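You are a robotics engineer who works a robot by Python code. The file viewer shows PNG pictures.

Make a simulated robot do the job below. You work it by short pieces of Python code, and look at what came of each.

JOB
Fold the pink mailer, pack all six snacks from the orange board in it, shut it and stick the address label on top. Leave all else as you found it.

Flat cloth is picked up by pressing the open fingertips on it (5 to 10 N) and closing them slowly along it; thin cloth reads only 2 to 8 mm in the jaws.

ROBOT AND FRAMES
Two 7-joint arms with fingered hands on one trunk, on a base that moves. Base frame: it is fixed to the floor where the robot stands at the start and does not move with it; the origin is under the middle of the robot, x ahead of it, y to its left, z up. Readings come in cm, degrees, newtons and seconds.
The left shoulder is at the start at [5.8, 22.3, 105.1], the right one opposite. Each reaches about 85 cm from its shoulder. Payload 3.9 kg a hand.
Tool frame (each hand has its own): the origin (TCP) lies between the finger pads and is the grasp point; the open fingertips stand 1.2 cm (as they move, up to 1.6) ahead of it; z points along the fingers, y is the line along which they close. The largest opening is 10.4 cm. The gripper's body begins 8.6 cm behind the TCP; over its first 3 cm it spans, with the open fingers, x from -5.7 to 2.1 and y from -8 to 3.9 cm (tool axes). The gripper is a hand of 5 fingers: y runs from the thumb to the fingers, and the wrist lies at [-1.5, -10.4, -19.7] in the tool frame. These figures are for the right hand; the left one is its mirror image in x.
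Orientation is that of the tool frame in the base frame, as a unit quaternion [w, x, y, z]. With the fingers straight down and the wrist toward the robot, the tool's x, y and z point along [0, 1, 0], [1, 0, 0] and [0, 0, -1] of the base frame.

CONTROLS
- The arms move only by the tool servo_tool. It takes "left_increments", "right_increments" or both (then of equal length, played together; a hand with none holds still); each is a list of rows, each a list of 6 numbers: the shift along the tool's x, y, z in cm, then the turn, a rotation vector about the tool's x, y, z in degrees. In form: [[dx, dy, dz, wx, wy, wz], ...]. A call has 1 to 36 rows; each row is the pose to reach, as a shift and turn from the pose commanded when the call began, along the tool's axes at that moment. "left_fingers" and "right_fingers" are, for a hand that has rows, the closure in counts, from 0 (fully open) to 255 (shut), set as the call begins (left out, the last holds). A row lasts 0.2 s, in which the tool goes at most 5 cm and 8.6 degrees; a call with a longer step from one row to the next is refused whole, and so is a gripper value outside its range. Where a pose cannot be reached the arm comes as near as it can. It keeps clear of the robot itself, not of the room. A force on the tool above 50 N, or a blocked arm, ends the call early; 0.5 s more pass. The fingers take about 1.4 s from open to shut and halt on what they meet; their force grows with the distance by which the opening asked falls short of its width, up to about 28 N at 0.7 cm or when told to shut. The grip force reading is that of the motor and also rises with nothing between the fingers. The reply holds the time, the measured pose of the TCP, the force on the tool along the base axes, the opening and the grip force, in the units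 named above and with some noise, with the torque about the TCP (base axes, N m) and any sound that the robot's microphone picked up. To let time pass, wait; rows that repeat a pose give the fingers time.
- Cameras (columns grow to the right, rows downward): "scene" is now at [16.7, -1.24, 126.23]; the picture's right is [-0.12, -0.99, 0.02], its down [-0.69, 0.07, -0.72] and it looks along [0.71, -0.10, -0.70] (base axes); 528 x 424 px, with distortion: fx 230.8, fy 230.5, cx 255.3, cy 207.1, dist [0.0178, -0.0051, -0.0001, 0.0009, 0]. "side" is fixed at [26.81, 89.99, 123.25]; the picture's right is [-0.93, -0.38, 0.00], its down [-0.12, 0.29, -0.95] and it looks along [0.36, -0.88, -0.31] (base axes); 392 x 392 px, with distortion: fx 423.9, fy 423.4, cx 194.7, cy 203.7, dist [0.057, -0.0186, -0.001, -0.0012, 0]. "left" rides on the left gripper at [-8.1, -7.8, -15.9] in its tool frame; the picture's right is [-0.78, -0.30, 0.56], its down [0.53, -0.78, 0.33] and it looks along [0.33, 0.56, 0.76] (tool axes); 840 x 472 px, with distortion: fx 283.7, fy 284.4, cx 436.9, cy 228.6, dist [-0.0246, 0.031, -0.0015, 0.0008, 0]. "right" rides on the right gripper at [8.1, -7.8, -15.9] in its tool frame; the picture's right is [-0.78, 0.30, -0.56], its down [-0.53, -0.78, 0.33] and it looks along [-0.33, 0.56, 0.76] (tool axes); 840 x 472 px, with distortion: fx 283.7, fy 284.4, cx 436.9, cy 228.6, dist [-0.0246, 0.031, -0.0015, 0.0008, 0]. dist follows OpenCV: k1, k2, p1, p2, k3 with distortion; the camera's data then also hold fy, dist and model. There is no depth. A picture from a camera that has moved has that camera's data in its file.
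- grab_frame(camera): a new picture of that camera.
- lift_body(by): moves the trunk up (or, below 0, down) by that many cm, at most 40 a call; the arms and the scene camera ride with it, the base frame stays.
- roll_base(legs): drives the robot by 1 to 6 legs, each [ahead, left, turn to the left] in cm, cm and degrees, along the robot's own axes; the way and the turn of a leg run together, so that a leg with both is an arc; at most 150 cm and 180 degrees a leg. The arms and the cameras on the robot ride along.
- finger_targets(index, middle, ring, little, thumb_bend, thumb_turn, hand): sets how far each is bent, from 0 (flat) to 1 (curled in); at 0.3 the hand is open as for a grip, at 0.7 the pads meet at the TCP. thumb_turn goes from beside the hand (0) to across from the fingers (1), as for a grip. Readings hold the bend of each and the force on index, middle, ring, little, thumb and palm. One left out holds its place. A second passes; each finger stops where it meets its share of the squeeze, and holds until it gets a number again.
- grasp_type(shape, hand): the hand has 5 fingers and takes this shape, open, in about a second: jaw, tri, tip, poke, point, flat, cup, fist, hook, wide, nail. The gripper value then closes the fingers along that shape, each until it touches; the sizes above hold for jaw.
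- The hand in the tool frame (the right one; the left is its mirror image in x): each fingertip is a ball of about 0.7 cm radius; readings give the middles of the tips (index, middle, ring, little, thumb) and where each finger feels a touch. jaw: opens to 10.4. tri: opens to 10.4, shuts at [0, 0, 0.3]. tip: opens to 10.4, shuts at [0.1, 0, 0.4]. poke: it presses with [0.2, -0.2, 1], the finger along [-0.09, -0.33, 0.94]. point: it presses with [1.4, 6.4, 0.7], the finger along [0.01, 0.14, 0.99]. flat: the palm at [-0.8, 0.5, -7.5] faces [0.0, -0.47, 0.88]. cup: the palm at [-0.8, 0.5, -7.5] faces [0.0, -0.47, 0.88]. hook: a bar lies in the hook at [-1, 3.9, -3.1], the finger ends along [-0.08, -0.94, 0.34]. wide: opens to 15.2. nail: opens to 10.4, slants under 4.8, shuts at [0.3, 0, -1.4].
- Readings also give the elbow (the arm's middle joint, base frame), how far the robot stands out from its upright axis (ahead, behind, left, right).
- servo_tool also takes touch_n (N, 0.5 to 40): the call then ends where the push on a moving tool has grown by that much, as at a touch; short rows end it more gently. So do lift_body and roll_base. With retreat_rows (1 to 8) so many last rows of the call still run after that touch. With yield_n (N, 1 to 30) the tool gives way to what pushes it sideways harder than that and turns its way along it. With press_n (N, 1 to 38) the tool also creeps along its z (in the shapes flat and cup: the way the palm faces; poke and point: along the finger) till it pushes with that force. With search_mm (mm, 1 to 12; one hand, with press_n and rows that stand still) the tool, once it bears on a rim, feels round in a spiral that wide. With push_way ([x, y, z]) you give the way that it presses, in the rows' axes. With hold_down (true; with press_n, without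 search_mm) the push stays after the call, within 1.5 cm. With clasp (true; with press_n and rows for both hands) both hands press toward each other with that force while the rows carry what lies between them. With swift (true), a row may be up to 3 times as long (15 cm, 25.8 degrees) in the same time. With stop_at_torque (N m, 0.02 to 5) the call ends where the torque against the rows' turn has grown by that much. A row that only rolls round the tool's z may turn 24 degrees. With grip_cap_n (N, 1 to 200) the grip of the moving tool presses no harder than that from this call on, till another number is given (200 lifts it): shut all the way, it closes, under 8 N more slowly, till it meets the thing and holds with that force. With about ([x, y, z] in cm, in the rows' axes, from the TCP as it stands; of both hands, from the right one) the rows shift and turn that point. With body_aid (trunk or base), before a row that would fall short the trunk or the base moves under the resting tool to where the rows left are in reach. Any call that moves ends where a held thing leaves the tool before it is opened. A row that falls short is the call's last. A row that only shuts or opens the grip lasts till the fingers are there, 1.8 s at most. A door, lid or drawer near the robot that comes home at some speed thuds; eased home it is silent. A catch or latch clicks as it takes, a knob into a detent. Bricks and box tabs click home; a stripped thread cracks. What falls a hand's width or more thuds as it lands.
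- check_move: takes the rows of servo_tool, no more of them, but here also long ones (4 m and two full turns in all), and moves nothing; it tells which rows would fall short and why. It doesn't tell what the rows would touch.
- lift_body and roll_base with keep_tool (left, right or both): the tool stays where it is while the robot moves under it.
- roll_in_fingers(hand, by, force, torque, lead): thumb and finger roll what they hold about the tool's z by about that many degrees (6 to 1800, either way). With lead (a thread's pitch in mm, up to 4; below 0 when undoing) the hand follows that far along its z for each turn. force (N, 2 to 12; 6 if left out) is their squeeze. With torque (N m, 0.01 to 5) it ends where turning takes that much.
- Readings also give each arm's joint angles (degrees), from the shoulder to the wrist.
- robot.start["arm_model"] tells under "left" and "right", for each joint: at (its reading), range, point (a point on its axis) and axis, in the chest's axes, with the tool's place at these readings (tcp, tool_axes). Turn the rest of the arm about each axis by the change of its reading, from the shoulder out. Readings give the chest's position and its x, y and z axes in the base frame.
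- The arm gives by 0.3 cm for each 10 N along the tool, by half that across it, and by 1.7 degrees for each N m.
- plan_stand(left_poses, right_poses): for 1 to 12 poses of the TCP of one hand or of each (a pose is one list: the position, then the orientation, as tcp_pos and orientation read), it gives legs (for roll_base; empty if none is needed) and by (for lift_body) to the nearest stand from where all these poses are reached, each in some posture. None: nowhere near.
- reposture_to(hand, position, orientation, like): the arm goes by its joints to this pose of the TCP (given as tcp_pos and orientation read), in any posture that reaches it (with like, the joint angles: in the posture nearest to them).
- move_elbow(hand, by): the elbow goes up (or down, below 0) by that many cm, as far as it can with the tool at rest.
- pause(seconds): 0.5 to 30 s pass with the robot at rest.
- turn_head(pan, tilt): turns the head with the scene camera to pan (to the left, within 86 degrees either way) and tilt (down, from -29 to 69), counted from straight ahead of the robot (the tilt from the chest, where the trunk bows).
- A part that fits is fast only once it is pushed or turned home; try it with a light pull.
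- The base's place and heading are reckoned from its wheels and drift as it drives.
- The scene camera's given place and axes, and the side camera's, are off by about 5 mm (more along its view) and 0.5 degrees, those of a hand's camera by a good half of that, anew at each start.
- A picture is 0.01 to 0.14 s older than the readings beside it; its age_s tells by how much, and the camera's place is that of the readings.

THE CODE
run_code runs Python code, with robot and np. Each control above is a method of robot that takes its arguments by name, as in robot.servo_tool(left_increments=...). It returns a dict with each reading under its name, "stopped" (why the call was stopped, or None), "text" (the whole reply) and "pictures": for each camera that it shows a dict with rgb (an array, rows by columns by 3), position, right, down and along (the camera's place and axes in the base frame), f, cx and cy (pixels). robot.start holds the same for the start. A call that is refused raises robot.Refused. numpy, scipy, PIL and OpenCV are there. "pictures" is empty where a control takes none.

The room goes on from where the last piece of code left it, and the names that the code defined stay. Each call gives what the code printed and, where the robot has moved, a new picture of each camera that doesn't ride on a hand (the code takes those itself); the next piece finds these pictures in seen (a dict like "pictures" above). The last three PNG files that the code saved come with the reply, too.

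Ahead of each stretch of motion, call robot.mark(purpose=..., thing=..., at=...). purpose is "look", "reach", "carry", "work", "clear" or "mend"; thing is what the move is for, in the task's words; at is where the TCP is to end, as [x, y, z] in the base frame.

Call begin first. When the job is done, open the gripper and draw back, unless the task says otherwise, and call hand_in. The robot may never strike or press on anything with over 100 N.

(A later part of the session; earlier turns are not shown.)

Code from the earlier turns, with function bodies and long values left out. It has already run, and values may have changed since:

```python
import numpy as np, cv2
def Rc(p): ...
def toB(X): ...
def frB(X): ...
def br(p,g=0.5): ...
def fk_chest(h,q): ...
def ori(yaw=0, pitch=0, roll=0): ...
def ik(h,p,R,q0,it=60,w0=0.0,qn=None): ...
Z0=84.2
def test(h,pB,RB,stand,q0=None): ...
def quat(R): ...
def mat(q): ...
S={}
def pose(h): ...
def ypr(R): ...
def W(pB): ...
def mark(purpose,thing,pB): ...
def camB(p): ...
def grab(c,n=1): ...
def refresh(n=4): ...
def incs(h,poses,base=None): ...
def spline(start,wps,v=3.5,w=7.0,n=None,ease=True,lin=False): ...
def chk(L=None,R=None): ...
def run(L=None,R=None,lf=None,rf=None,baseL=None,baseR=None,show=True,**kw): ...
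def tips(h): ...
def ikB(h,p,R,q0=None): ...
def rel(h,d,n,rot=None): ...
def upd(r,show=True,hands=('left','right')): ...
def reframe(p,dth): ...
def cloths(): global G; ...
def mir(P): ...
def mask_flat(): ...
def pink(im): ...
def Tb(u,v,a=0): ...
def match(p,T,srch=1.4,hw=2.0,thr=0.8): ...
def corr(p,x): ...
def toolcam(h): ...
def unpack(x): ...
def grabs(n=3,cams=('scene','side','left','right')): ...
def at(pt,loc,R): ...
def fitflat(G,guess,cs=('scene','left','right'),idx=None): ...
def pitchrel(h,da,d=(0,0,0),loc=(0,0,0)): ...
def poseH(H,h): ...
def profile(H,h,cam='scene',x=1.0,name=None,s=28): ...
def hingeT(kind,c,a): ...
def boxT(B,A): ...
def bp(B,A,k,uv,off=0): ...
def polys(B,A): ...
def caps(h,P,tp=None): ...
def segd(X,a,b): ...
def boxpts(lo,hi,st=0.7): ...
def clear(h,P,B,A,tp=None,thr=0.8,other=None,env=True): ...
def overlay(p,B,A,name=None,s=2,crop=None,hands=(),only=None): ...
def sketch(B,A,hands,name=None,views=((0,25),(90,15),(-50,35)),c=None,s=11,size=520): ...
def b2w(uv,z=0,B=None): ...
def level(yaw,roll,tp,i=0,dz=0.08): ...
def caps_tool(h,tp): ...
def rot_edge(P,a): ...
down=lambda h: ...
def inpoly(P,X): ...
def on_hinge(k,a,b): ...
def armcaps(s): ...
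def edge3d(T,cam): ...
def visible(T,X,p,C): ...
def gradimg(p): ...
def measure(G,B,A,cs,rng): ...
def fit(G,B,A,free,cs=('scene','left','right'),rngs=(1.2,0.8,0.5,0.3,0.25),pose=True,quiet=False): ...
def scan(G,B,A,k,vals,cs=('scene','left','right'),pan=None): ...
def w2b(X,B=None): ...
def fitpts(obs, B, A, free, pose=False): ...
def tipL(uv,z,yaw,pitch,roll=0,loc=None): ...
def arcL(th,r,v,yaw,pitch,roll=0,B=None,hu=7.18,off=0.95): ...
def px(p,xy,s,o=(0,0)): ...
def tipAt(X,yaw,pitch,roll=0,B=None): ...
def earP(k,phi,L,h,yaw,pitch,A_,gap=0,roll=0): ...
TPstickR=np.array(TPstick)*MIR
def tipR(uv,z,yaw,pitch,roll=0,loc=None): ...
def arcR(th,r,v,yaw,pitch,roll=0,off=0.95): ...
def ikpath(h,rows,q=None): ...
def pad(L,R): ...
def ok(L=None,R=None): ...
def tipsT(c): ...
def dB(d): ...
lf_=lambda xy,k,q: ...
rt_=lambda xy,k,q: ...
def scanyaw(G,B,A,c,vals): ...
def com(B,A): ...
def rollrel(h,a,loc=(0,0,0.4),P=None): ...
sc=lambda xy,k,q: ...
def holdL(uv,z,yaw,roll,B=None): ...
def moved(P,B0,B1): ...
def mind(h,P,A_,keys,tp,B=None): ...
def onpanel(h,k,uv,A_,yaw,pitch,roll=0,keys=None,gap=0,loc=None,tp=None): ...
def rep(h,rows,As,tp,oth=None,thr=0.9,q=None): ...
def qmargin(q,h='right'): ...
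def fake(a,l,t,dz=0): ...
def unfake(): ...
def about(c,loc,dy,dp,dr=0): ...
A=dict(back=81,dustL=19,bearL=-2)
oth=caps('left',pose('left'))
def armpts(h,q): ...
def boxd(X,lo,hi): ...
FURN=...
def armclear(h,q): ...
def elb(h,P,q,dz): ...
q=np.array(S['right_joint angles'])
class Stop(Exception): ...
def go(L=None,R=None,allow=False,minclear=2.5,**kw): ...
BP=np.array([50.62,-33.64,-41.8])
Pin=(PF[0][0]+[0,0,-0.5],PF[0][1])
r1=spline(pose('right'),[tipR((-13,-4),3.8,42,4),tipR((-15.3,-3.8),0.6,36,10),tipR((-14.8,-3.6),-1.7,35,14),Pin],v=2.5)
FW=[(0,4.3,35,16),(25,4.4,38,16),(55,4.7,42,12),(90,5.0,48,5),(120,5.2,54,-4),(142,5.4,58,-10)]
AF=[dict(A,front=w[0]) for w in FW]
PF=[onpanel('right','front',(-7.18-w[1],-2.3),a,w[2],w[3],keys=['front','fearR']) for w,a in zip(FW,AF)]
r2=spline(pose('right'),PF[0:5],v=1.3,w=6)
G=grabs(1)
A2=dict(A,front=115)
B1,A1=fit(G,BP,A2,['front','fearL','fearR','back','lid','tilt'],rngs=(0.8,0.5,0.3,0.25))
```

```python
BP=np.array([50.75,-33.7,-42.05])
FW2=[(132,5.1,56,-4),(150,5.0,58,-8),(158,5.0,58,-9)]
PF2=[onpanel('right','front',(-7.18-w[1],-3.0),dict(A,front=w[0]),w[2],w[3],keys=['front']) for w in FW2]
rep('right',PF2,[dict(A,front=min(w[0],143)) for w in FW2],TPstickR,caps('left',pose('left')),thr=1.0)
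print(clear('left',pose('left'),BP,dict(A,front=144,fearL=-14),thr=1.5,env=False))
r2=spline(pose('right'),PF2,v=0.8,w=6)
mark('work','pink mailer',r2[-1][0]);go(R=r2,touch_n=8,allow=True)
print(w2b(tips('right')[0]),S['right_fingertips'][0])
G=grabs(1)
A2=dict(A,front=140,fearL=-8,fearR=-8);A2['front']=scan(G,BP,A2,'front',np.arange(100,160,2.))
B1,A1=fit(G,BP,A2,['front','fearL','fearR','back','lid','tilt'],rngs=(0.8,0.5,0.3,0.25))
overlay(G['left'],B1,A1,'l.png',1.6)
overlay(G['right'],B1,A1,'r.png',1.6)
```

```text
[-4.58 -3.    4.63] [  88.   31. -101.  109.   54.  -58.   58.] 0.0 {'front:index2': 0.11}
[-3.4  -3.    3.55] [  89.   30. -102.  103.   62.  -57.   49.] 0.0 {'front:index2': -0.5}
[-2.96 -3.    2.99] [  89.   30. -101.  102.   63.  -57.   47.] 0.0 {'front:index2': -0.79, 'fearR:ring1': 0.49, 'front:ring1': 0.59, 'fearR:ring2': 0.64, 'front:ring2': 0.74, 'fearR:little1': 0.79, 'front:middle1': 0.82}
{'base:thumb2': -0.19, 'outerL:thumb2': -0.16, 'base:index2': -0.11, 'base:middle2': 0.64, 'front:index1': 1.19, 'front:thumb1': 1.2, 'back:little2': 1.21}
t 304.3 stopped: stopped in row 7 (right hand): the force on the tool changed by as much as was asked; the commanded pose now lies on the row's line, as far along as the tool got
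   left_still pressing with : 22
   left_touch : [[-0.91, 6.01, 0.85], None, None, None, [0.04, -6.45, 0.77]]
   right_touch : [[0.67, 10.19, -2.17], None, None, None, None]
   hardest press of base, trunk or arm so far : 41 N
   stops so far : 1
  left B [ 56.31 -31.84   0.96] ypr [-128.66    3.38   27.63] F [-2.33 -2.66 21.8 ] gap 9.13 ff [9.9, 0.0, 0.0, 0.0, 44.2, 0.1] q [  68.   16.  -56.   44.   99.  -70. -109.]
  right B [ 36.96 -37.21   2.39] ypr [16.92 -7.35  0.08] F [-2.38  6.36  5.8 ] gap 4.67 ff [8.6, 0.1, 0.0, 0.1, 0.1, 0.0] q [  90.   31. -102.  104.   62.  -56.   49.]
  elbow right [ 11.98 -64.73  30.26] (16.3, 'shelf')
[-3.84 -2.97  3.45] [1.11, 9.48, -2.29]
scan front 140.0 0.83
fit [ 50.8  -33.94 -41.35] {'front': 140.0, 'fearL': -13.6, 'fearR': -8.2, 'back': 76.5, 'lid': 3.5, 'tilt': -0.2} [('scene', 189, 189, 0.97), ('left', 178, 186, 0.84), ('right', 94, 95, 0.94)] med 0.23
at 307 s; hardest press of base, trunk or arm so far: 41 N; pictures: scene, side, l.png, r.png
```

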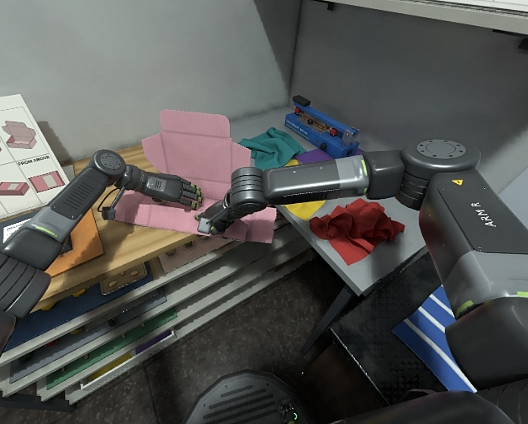

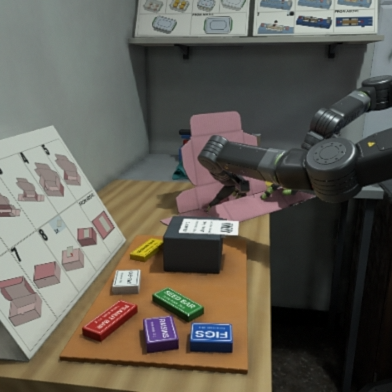

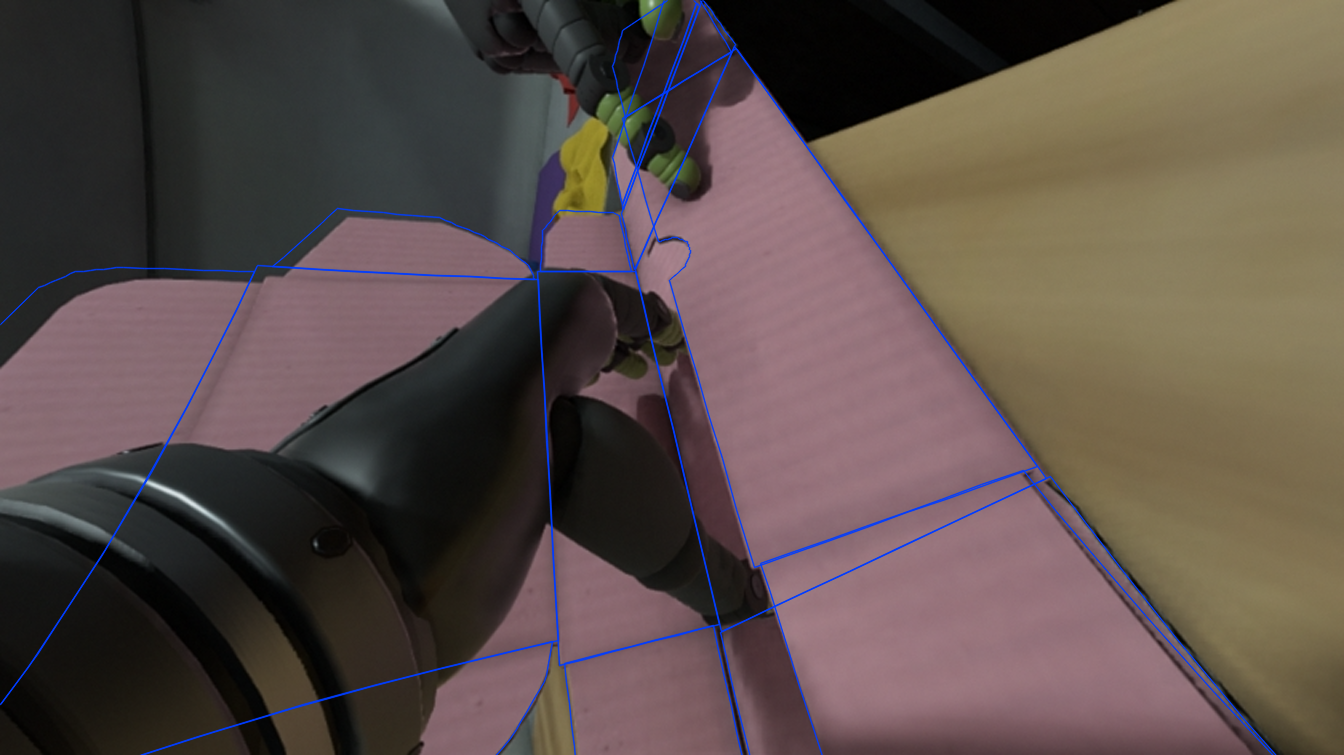

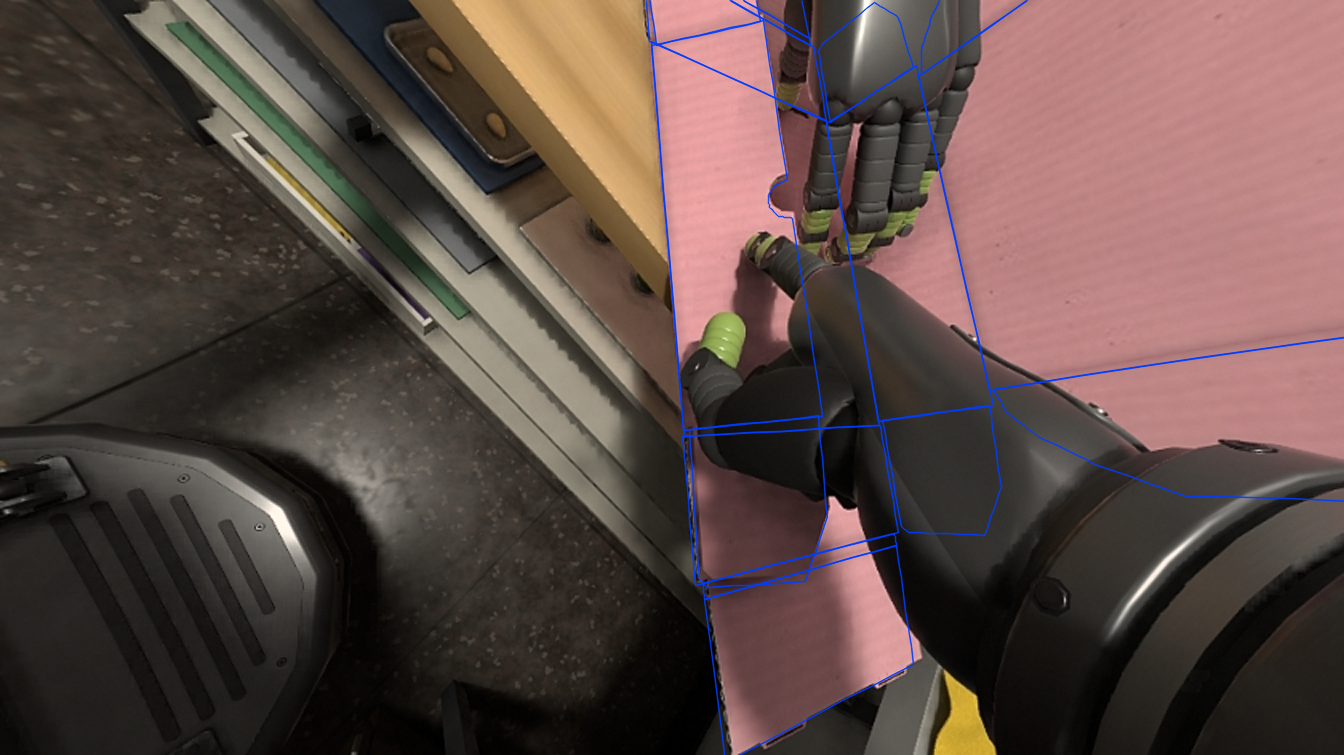

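```python
BP=B1
W=[tipR((-6.5,-3.5),5.6,57,-6),tipR((-10.2,-6),5.2,58,-6),tipR((-10.6,-15.6),3.4,66,-10)]
r=spline(pose('right'),W,v=2.6)
print([clear('right',P,BP,dict(A,front=76),tp=TPstickR,thr=0.7) for P in r])
mark('reach','pink mailer',r[-1][0]);go(R=r)
G=grabs(1)
A2=dict(A,front=80,fearL=-3,fearR=-2,back=78);A2['front']=scan(G,BP,A2,'front',np.arange(60,100,2.))
B1,A1=fit(G,BP,A2,['front','fearL','fearR','back','lid','bearR'],rngs=(0.8,0.5,0.3,0.25))
overlay(G['left'],B1,A1,'l.png',1.6)
overlay(G['right'],B1,A1,'r.png',1.6)
```

```text
[{'front:thumb2': -0.8, 'front:thumb1': 0.41, 'fearR:thumb1': 0.44, 'fearR:thumb2': 0.67}, {'front:middle1': -0.6, 'front:middle2': -0.45, 'fearR:middle1': -0.32, 'fearR:middle2': -0.17, 'fearR:ring1': 0.36, 'fearR:ring2': 0.51, 'front:index2': 0.52}, {'front:index2': -0.71, 'fearR:ring1': 0.1, 'fearR:ring2': 0.25}, {}, {}, {}, {}, {}, {}]
Traceback (most recent call last):
  File "code109", line 5, in <module>
    mark('reach','pink mailer',r[-1][0]);go(R=r)
    ~~~~^^^^^^^^^^^^^^^^^^^^^^^^^^^^^^^^
  File "code9", line 20, in mark
    def mark(purpose,thing,pB): robot.mark(purpose=purpose,thing=thing,at=W(pB))
                                                                          ~^^^^
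TypeError: 'list' object is not callable
at 307 s; hardest press of base, trunk or arm so far: 41 N; pictures: none, as the robot has not moved
```

```python
def W(pB): return [round(float(x),2) for x in frB(np.array(pB,float)+[0,0,Z0])]
print(W(pose('right')[0]),S['right_tcp_pos'])
mark('reach','pink mailer',r[-1][0]);go(R=r)
G=grabs(1)
A2=dict(A,front=80,fearL=-3,fearR=-2,back=78);A2['front']=scan(G,BP,A2,'front',np.arange(60,100,2.))
B1,A1=fit(G,BP,A2,['front','fearL','fearR','back','lid','bearR'],rngs=(0.8,0.5,0.3,0.25))
overlay(G['left'],B1,A1,'l.png',1.6)
overlay(G['right'],B1,A1,'r.png',1.6)
```

```text
[44.11, -28.37, 86.59] [44.11, -28.37, 86.59]
t 309.9 stopped: None
   left_still pressing with : 22
   left_touch : [[-1.06, 5.93, 0.95], None, None, None, [-0.01, -6.43, 0.69]]
   hardest press of base, trunk or arm so far : 41 N
   stops so far : 1
  left B [ 56.2  -32.03   0.99] ypr [-128.59    3.68   27.46] F [-0.72 -0.46 23.7 ] gap 9.14 ff [12.0, 0.1, 0.0, 0.0, 34.8, 0.0] q [  68.   16.  -56.   44.   99.  -70. -109.]
  right B [ 23.32 -44.09   2.56] ypr [ 22.44 -11.66   0.26] F [ 0.86 -0.29 -0.2 ] gap 4.74 ff [0.0, 0.0, 0.0, 0.0, 0.0, 0.1] q [  92.   53. -106.  128.   62.  -58.   43.]
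  elbow right [  1.53 -71.82  31.09] (10.2, 'shelf')
scan front 82.0 0.91
fit [ 50.99 -33.93 -41.65] {'front': 79.6, 'fearL': -2.5, 'fearR': 0.2, 'back': 74.7, 'lid': 3.3, 'bearR': -0.1} [('scene', 268, 268, 0.99), ('left', 202, 202, 0.94), ('right', 96, 96, 0.91)] med 0.21
at 312 s; hardest press of base, trunk or arm so far: 41 N; pictures: scene, side, l.png, r.png
```

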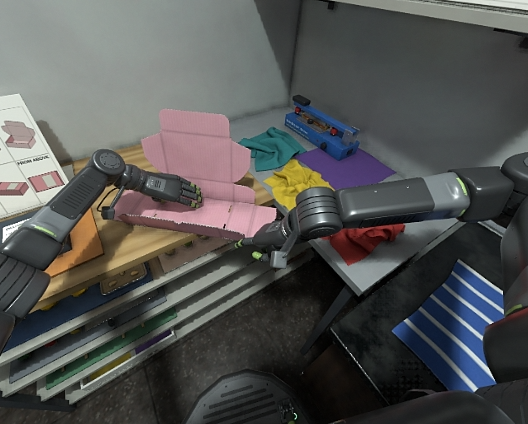

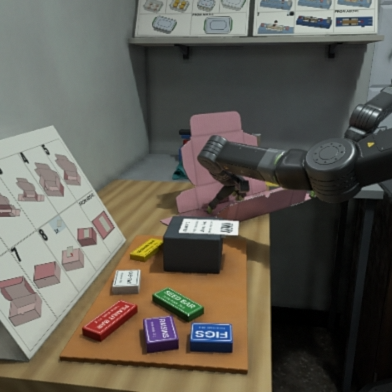

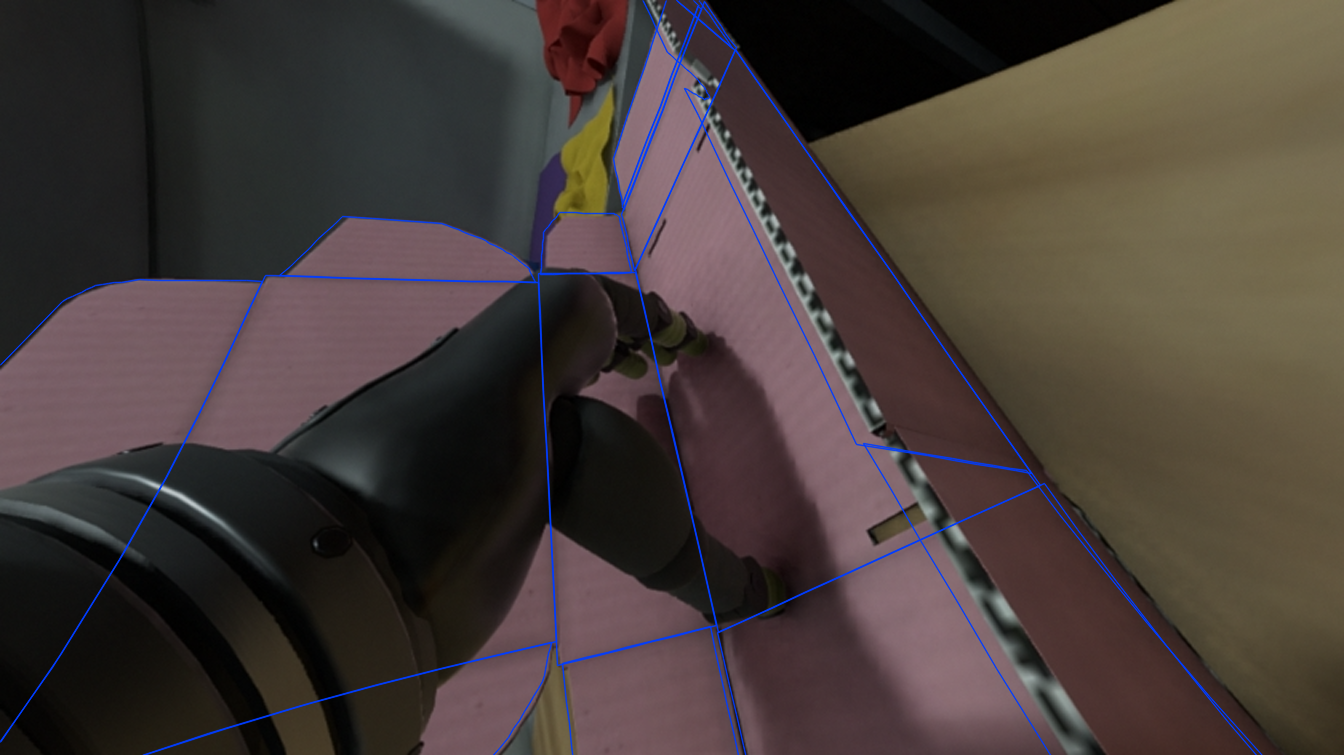

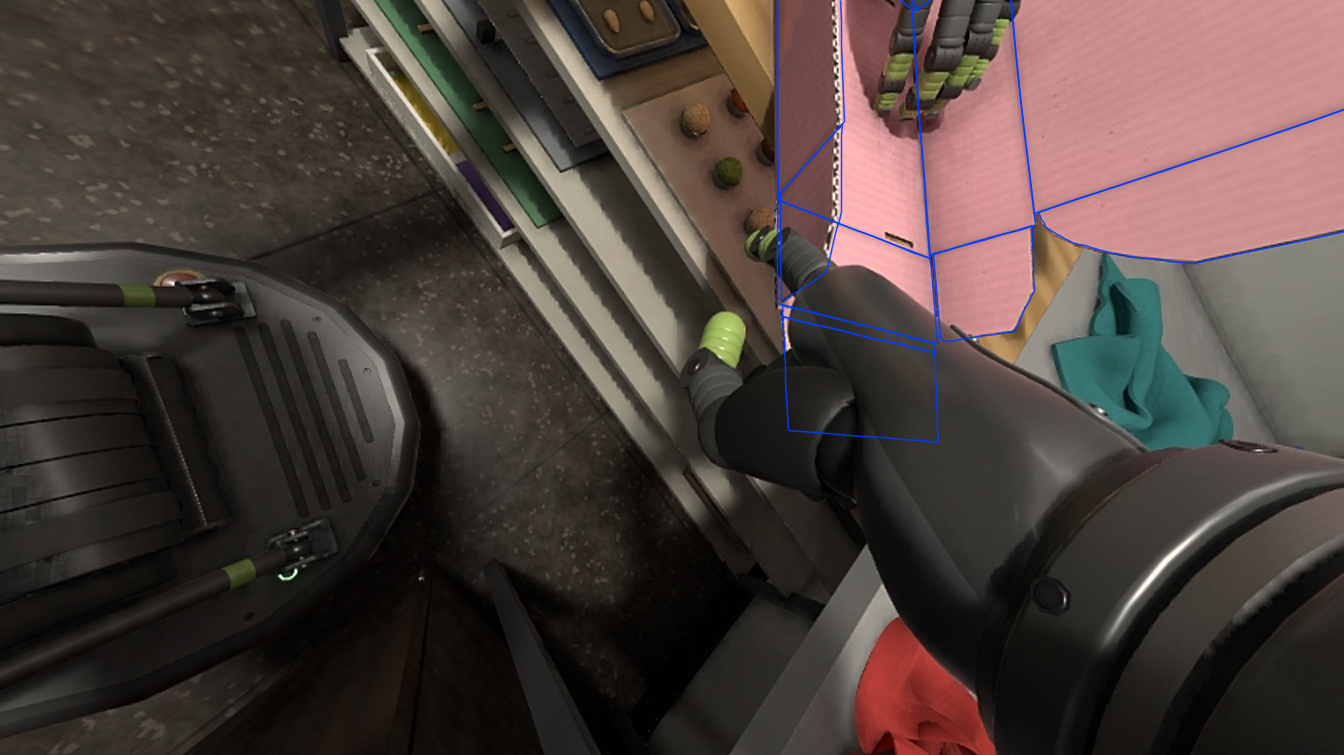

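```python
BP=B1;A=dict(front=80,back=77,dustL=19,bearL=-2)
A3=dict(A,front=85);oth=caps('left',pose('left'))
E1=[(5,68,-12),(50,78,-14),(95,88,-14),(138,94,-14)];AE1=[dict(A3,fearR=w[0]) for w in E1]
PE1=[onpanel('right','fearR',(-10.5,-15.9),a,w[1],w[2]) for w,a in zip(E1,AE1)]
rep('right',PE1,AE1,TPstickR,oth)
r1=spline(pose('right'),PE1,v=1.7)
back=[tipR((-2.2,-12.5),4.2,96,-15),tipR((-0.5,-17),4.3,98,-16),tipR((5,-20.2),4.3,102,-16),tipR((9.9,-19.6),4.2,104,-16),tipR((10.3,-16.2),3.9,105,-16)]
r2=spline(PE1[-1],back,v=3.2)
A4=dict(A,fearR=74)
print([clear('right',P,BP,A4,tp=TPstickR,thr=0.7,other=oth) for P in r2])
print([armclear('right',x[0]) for x in ikpath('right',r1+r2)][::3],len(r1),len(r2))
mark('work','pink mailer',r1[-1][0]);go(R=r1)
print(w2b(tips('right')[0]))
Gm=grabs(1,('left',));Am=dict(A3);Am['fearR']=scan(Gm,BP,Am,'fearR',np.arange(90,150,3.),cs=('left',));overlay(Gm['left'],BP,Am,'m.png',3,(330,0,560,200))
mark('reach','pink mailer',r2[-1][0]);go(R=r2)
G=grabs(1)
A2=dict(A4);A2['fearR']=scan(G,BP,A2,'fearR',np.arange(30,110,3.))
B1,A1=fit(G,BP,A2,['front','fearL','fearR','back','lid','bearR'],rngs=(0.8,0.5,0.3,0.25))
overlay(G['scene'],B1,A1,'s.png',5,(100,90,330,290))
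overlay(G['right'],B1,A1,'r.png',1.6)
```

```text
[ -8.04 -15.97   3.36] [  93.   53. -106.  121.   69.  -54.   31.] 0.0 {'fearR:index2': 0.04}
[ -4.37 -14.92   3.68] [  95.   49. -105.  107.   85.  -54.    5.] 0.0 {'fearR:index2': 0.04}
[ -2.52 -11.57   3.84] [  93.   42. -102.   93.   95.  -55.  -15.] 0.0 {'fearR:index2': 0.04}
[-3.46 -8.03  3.76] [  92.   35. -101.   87.   98.  -57.  -22.] 0.0 {'fearR:index2': 0.04}
[{'fearR:index1': -0.29, 'fearR:index2': -0.16}, {'fearR:index2': -0.76}, {}, {}, {}, {}, {}, {}, {}, {}]
[(10.2, 'shelf'), (10.1, 'shelf'), (11.1, 'shelf'), (13.5, 'shelf'), (14.4, 'shelf'), (12.2, 'shelf'), (14.0, 'shelf'), (18.3, 'grey')] 12 10
t 315.9 stopped: None
   left_still pressing with : 22
   left_touch : [[-1.05, 5.98, 0.91], None, None, None, [0.05, -6.39, 0.65]]
   right_touch : [[1.32, 10.83, -2.95], None, None, None, None]
   hardest press of base, trunk or arm so far : 41 N
   stops so far : 1
  left B [ 56.24 -32.01   0.98] ypr [-128.72    3.62   27.56] F [-3.05 -0.35 23.2 ] gap 9.11 ff [12.2, 0.0, 0.1, 0.0, 37.6, 0.0] q [  68.   17.  -56.   44.   99.  -70. -109.]
  right B [ 38.12 -46.23   3.47] ypr [ 52.4  -14.15   0.14] F [ 0.58 -0.64 -0.6 ] gap 5.1 ff [0.6, 0.1, 0.0, 0.1, 0.1, 0.1] q [  92.   35. -101.   87.   98.  -57.  -21.]
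  elbow right [ 10.62 -66.18  31.18] (14.2, 'shelf')
[-3.06 -7.51  3.84]
scan fearR 144.0 0.51
t 320.4 stopped: None
   left_still pressing with : 22
   left_touch : [[-0.99, 5.97, 0.94], None, None, None, [-0.04, -6.41, 0.65]]
   hardest press of base, trunk or arm so far : 41 N
   stops so far : 1
  left B [ 56.25 -32.     0.98] ypr [-128.63    3.53   27.54] F [-2.65  0.07 23.3 ] gap 9.11 ff [11.8, 0.0, 0.0, 0.1, 37.5, 0.0] q [  68.   17.  -56.   44.   99.  -70. -109.]
  right B [ 44.53 -62.4    4.2 ] ypr [ 63.43 -15.95  -0.24] F [ 0.38 -0.6   0.3 ] gap 4.79 ff [0.0, 0.0, 0.0, 0.1, 0.0, 0.0] q [ 88.  26. -94.  40. 112. -76. -71.]
  elbow right [ 13.99 -62.67  29.49] (18.1, 'shelf')
scan fearR 66.0 0.71
fit [ 50.97 -33.95 -41.61] {'front': 73.4, 'fearL': 2.2, 'fearR': 69.9, 'back': 75.5, 'lid': 2.1, 'bearR': -1.3} [('scene', 306, 306, 0.99), ('left', 203, 214, 0.84), ('right', 135, 136, 0.78)] med 0.25
at 323 s; hardest press of base, trunk or arm so far: 41 N; pictures: scene, side, m.png, s.png, r.png
```

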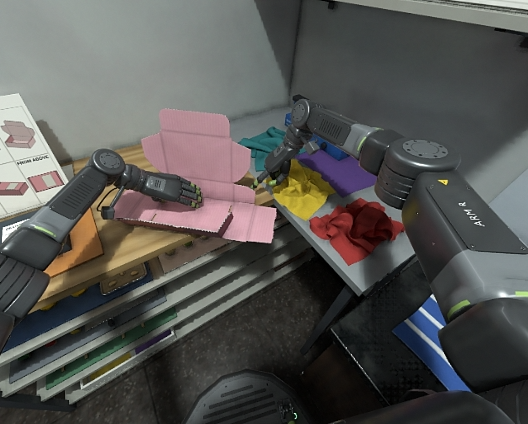

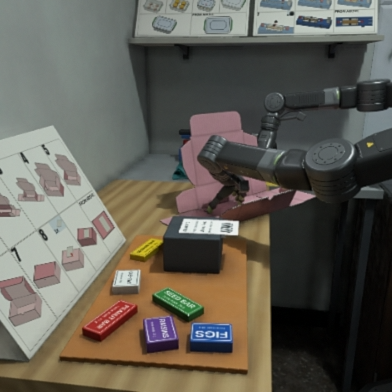

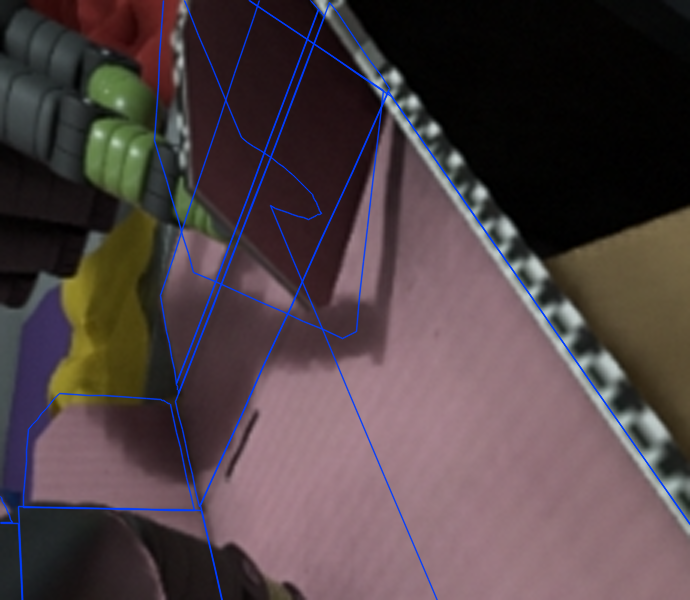

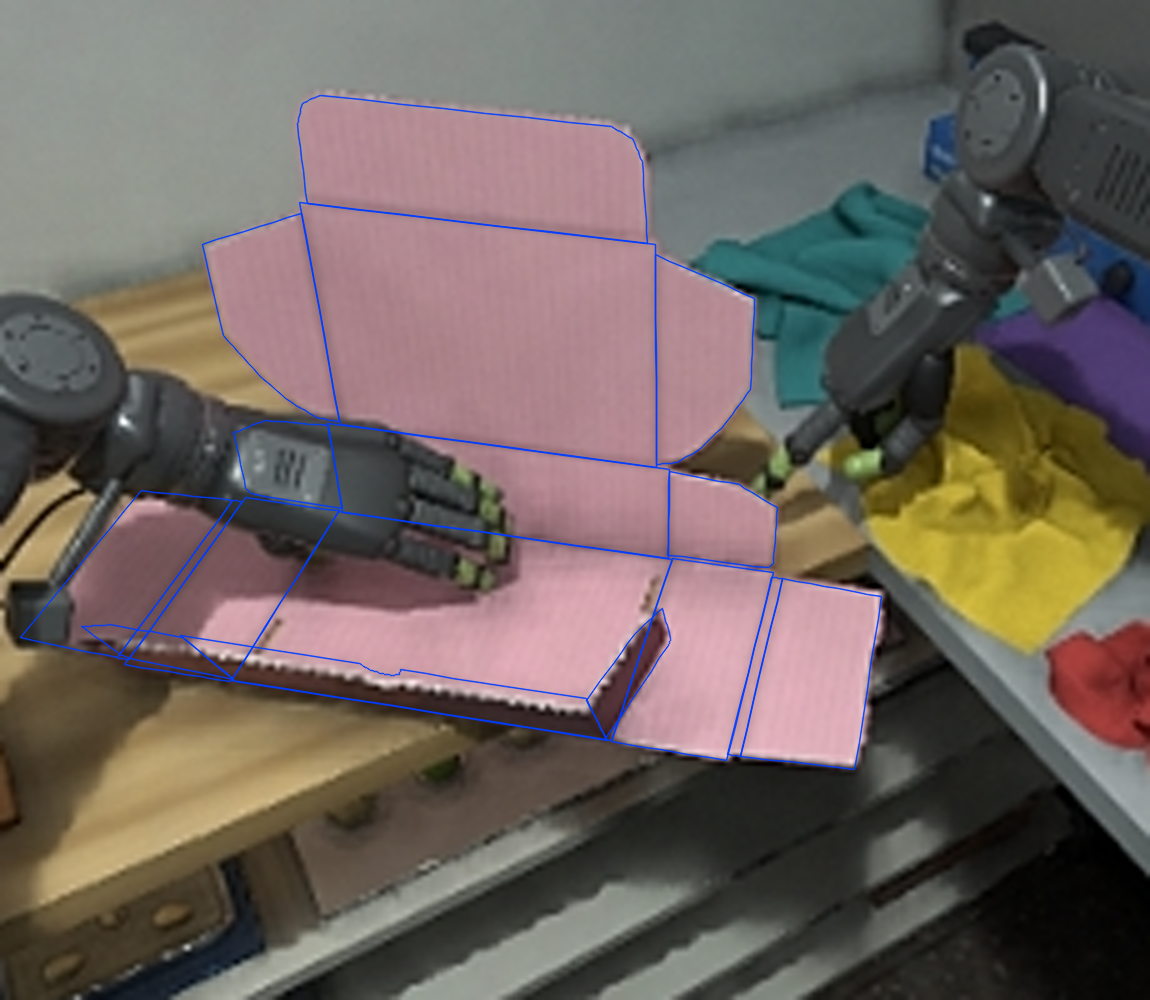

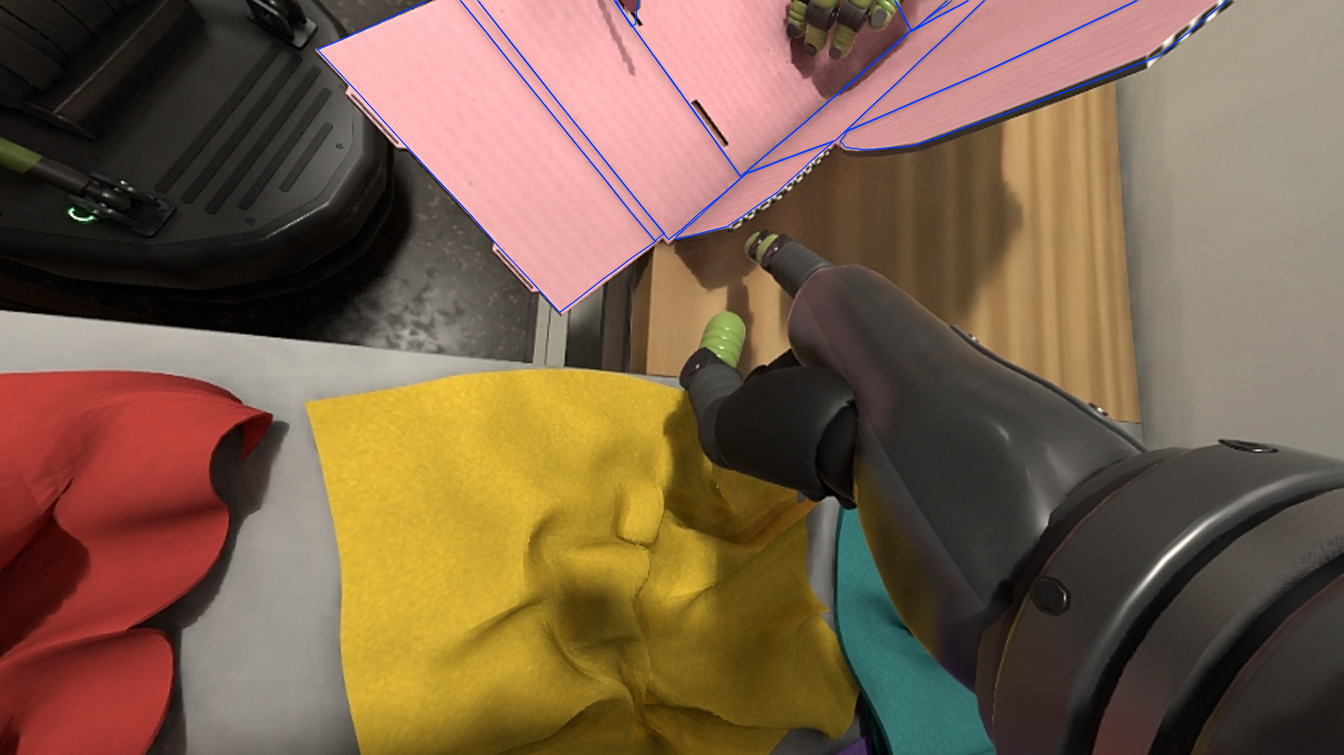

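```python
BP=B1;A=dict(front=74,back=76,dustL=19,bearL=-2,fearR=73)
A3=dict(A,back=82)
E2=[(5,104,-15),(50,92,-13),(95,78,-12),(138,68,-12)];AE2=[dict(A3,bearR=w[0]) for w in E2]
PE2=[onpanel('right','bearR',(10.5,-15.9),a,w[1],w[2]) for w,a in zip(E2,AE2)]
rep('right',PE2,AE2,TPstickR,oth)
r1=spline(pose('right'),PE2,v=1.7)
A4=dict(A,bearR=74)
SF=[(0,58,10),(30,66,8),(60,80,2),(90,90,-8)];AS=[dict(A4,fearR=max(74,w[0]),bearR=max(74,w[0]),outerR=w[0]) for w in SF]
PS=[onpanel('right','innerR',(-2.5,-21.8),a,w[1],w[2],keys=['innerR','outerR']) for w,a in zip(SF,AS)]
rep('right',PS,AS,TPstickR,oth,thr=1.5)
Pin=(PS[0][0]+[0,0,-0.5],PS[0][1])
wp=[tipR((2.0,-13),4.2,68,-12),tipR((-1.5,-21),4.0,62,-4),tipR((-4.8,-26),2.0,58,6),tipR((-5.0,-26.2),-2.2,58,10),Pin]
r2=spline(PE2[-1],wp,v=3.2)
print([clear('right',P,BP,A4,tp=TPstickR,thr=1.2,other=oth) for P in r2])
o=ikpath('right',r1+r2);print([armclear('right',x[0]) for x in o][::2],[int(qmargin(x[0])) for x in o],len(r1),len(r2))
mark('work','pink mailer',r1[-1][0]);go(R=r1)
print(w2b(tips('right')[0]))
```

```text
[  8.21 -15.97   3.31] [ 87.  31. -94.  50. 111. -72. -65.] 0.0 {'bearR:index2': 0.02}
[  4.56 -14.92   3.82] [ 89.  41. -97.  75. 105. -61. -39.] 0.0 {'bearR:index2': 0.02}
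[  2.72 -11.57   4.08] [  92.   42. -101.   89.   93.  -53.   -9.] 0.0 {'bearR:index2': 0.02}
[ 3.66 -8.03  3.95] [  93.   36. -103.   89.   86.  -52.   10.] 0.0 {'bearR:index2': 0.02}
[ -2.5 -21.8  -2.7] [ 54.  67. -89. 117.  24. -27.  48.] 0.0 {'innerR:index1': 0.07, 'innerR:index2': 0.27}
[ -2.5  -20.89   4.49] [ 77.  71. -98. 120.  58. -29.  20.] 0.0 {'innerR:index2': 0.03, 'innerR:index1': 0.34}
[ -2.5  -17.41   8.7 ] [ 89.  62. -99. 110.  92. -41. -12.] 0.0 {'innerR:index2': 0.03}
[ -2.5  -12.29  10.61] [ 95.  47. -97.  96. 101. -57. -20.] 0.0 {'innerR:index2': 0.03}
[{'bearR:index1': -0.09, 'bearR:index2': 0.06}, {'bearR:index2': -0.74}, {}, {}, {}, {}, {}, {'innerR:index2': 0.37, 'grey:little1': 0.94, 'grey:little2': 1.09}, {'grey:little1': 0.55, 'grey:palm': 0.74, 'grey:little2': 0.8}, {'innerR:index1': 1.18}, {'innerR:index1': 0.52, 'innerR:index2': 0.76}]
[(17.8, 'shelf'), (15.6, 'shelf'), (13.8, 'shelf'), (13.0, 'shelf'), (12.8, 'shelf'), (13.8, 'shelf'), (13.4, 'shelf'), (10.9, 'shelf'), (10.9, 'shelf'), (10.4, 'grey'), (3.2, 'grey'), (2.7, 'grey')] [40, 42, 46, 48, 51, 51, 50, 49, 48, 48, 48, 48, 48, 46, 38, 31, 25, 19, 15, 18, 22, 25, 27] 12 11
t 326.5 stopped: None
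   left_still pressing with : 22
   left_touch : [[-0.99, 5.85, 0.91], None, None, None, [-0.03, -6.42, 0.72]]
   right_touch : [[0.44, 10.07, -2.01], None, None, None, None]
   hardest press of base, trunk or arm so far : 41 N
   stops so far : 1
  left B [ 56.25 -31.99   0.98] ypr [-128.6     3.65   27.57] F [-1.85 -0.51 22.9 ] gap 9.12 ff [11.8, 0.1, 0.0, 0.0, 37.9, 0.0] q [  68.   16.  -56.   44.   99.  -70. -110.]
  right B [ 39.77 -47.9    3.35] ypr [ 26.73 -12.03  -0.38] F [-0.87  0.7   0.6 ] gap 4.52 ff [0.7, 0.1, 0.0, 0.2, 0.0, 0.0] q [  94.   36. -106.   89.   87.  -51.   10.]
  elbow right [ 10.04 -67.13  32.19] (13.0, 'shelf')
[ 3.61 -8.65  3.44]
at 327 s; hardest press of base, trunk or arm so far: 41 N; pictures: scene, side
```

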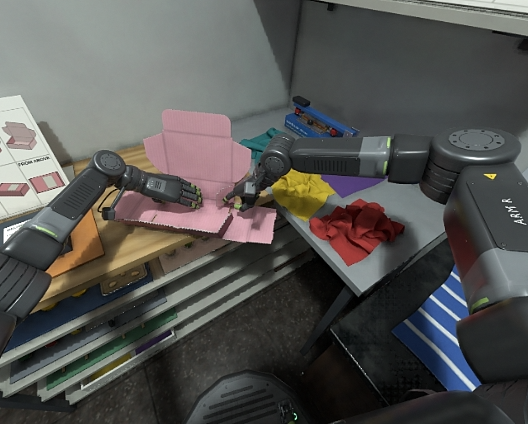

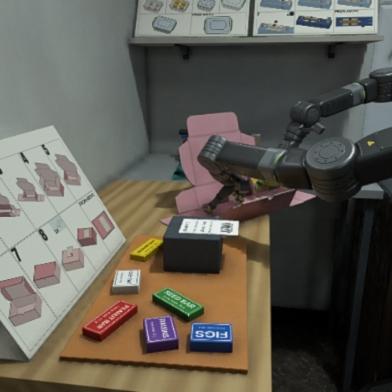

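```python
SF=[(0,42,8),(30,56,6),(60,76,0),(90,90,-10)]
PS=[onpanel('right','innerR',(u_,-21.8),a,w[1],w[2],keys=['innerR','outerR']) for w,a,u_ in zip(SF,AS,(-3.6,-3,-2,-1))]
rep('right',PS,AS,TPstickR,oth,thr=2.5)
Pin=(PS[0][0]+[0,0,-0.5],PS[0][1])
wp=[tipR((2.0,-13),4.2,66,-12),tipR((-3,-20),4.0,54,-4),tipR((-8.2,-24.6),1.8,43,4),tipR((-7.8,-25),-2.2,42,8),Pin]
r2=spline(pose('right'),wp,v=3.2)
print([clear('right',P,BP,A4,tp=TPstickR,thr=1.5,other=oth) for P in r2])
o=ikpath('right',r2+PS);print([armclear('right',x[0]) for x in o],[int(qmargin(x[0])) for x in o],[armpts('right',x[0])[3] for x in o][::3])
```

```text
[ -3.6 -21.8  -3.1] [  64.   61. -105.  126.    4.  -51.   82.] 0.0 {'innerR:index1': 0.09, 'innerR:index2': 0.52}
[ -3.   -20.94   4.4 ] [  85.   68. -110.  127.   37.  -37.   52.] 0.0 {'innerR:index1': 0.04, 'innerR:index2': 0.07}
[ -2.   -17.41   8.7 ] [ 104.   60. -117.  111.   91.  -35.   -3.] 0.0 {'innerR:index2': 0.02, 'innerR:index1': 1.75}
[ -1.   -12.39  10.61] [ 105.   43. -111.   92.  110.  -53.  -25.] 0.0 {'innerR:index2': 0.11}
[{'bearR:index1': -0.1, 'bearR:index2': 0.04}, {'bearR:index2': -0.72, 'bearR:index1': 1.42}, {'bearR:index2': 1.03}, {}, {}, {}, {}, {}, {'innerR:index2': 0.74}, {}, {'innerR:index1': 1.11, 'innerR:index2': 1.25}, {'innerR:index1': 0.54, 'innerR:index2': 1.02}]
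[(12.4, 'shelf'), (10.9, 'shelf'), (9.8, 'shelf'), (9.2, 'shelf'), (9.5, 'shelf'), (10.6, 'shelf'), (12.1, 'shelf'), (12.4, 'grey'), (9.4, 'grey'), (6.7, 'grey'), (6.1, 'grey'), (6.0, 'grey'), (6.4, 'grey'), (11.3, 'shelf'), (7.0, 'shelf'), (8.8, 'shelf')] [41, 41, 37, 28, 21, 13, 7, 3, 6, 11, 16, 19, 18, 17, 31, 36] [array([  8.49, -67.86,  32.42]), array([  0.18, -72.43,  31.93]), array([ -7.58, -74.12,  28.88]), array([ -8.26, -73.3 ,  23.97]), array([ -5.33, -72.7 ,  23.31]), array([  5.74, -69.36,  36.81])]
at 327 s; hardest press of base, trunk or arm so far: 41 N; pictures: none, as the robot has not moved
```

```python
mark('reach','pink mailer',r2[-1][0]);go(R=r2)
print(w2b(tips('right')[0]))
G=grabs(1)
A2=dict(A4);A2['bearR']=scan(G,BP,A2,'bearR',np.arange(30,110,3.))
B1,A1=fit(G,BP,A2,['front','fearL','fearR','back','lid','bearR'],rngs=(0.8,0.5,0.3,0.25))
overlay(G['scene'],B1,A1,'s.png',5,(100,90,330,290))
overlay(G['right'],B1,A1,'r.png',1.6)
overlay(G['left'],B1,A1,'l.png',3,(300,0,620,250))
```

```text
t 330.7 stopped: None
   left_still pressing with : 22
   left_touch : [[-0.99, 5.93, 0.93], None, None, None, [-0.02, -6.52, 0.71]]
   hardest press of base, trunk or arm so far : 41 N
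   stops so far : 1
  left B [ 56.18 -32.02   0.98] ypr [-128.53    3.92   27.51] F [ 0.16 -0.65 22.  ] gap 9.19 ff [12.9, 0.0, 0.0, 0.0, 31.7, 0.0] q [  68.   16.  -56.   44.   99.  -70. -109.]
  right B [ 24.29 -49.07  -7.53] ypr [0.18 7.47 0.4 ] F [ 0.01  0.51 -0.9 ] gap 4.85 ff [0.0, 0.0, 0.0, 0.1, 0.1, 0.1] q [  69.   61. -111.  126.    3.  -50.   86.]
  elbow right [ -3.92 -72.97  24.01] (6.2, 'grey')
[ -3.73 -21.96  -3.75]
scan bearR 57.0 0.82
fit [ 50.82 -33.8  -41.54] {'front': 71.6, 'fearL': -1.4, 'fearR': 72.3, 'back': 70.3, 'lid': 6.0, 'bearR': 59.4} [('scene', 312, 312, 0.98), ('left', 181, 198, 0.83), ('right', 78, 78, 0.96)] med 0.3
at 333 s; hardest press of base, trunk or arm so far: 41 N; pictures: scene, side, s.png, r.png, l.png
```

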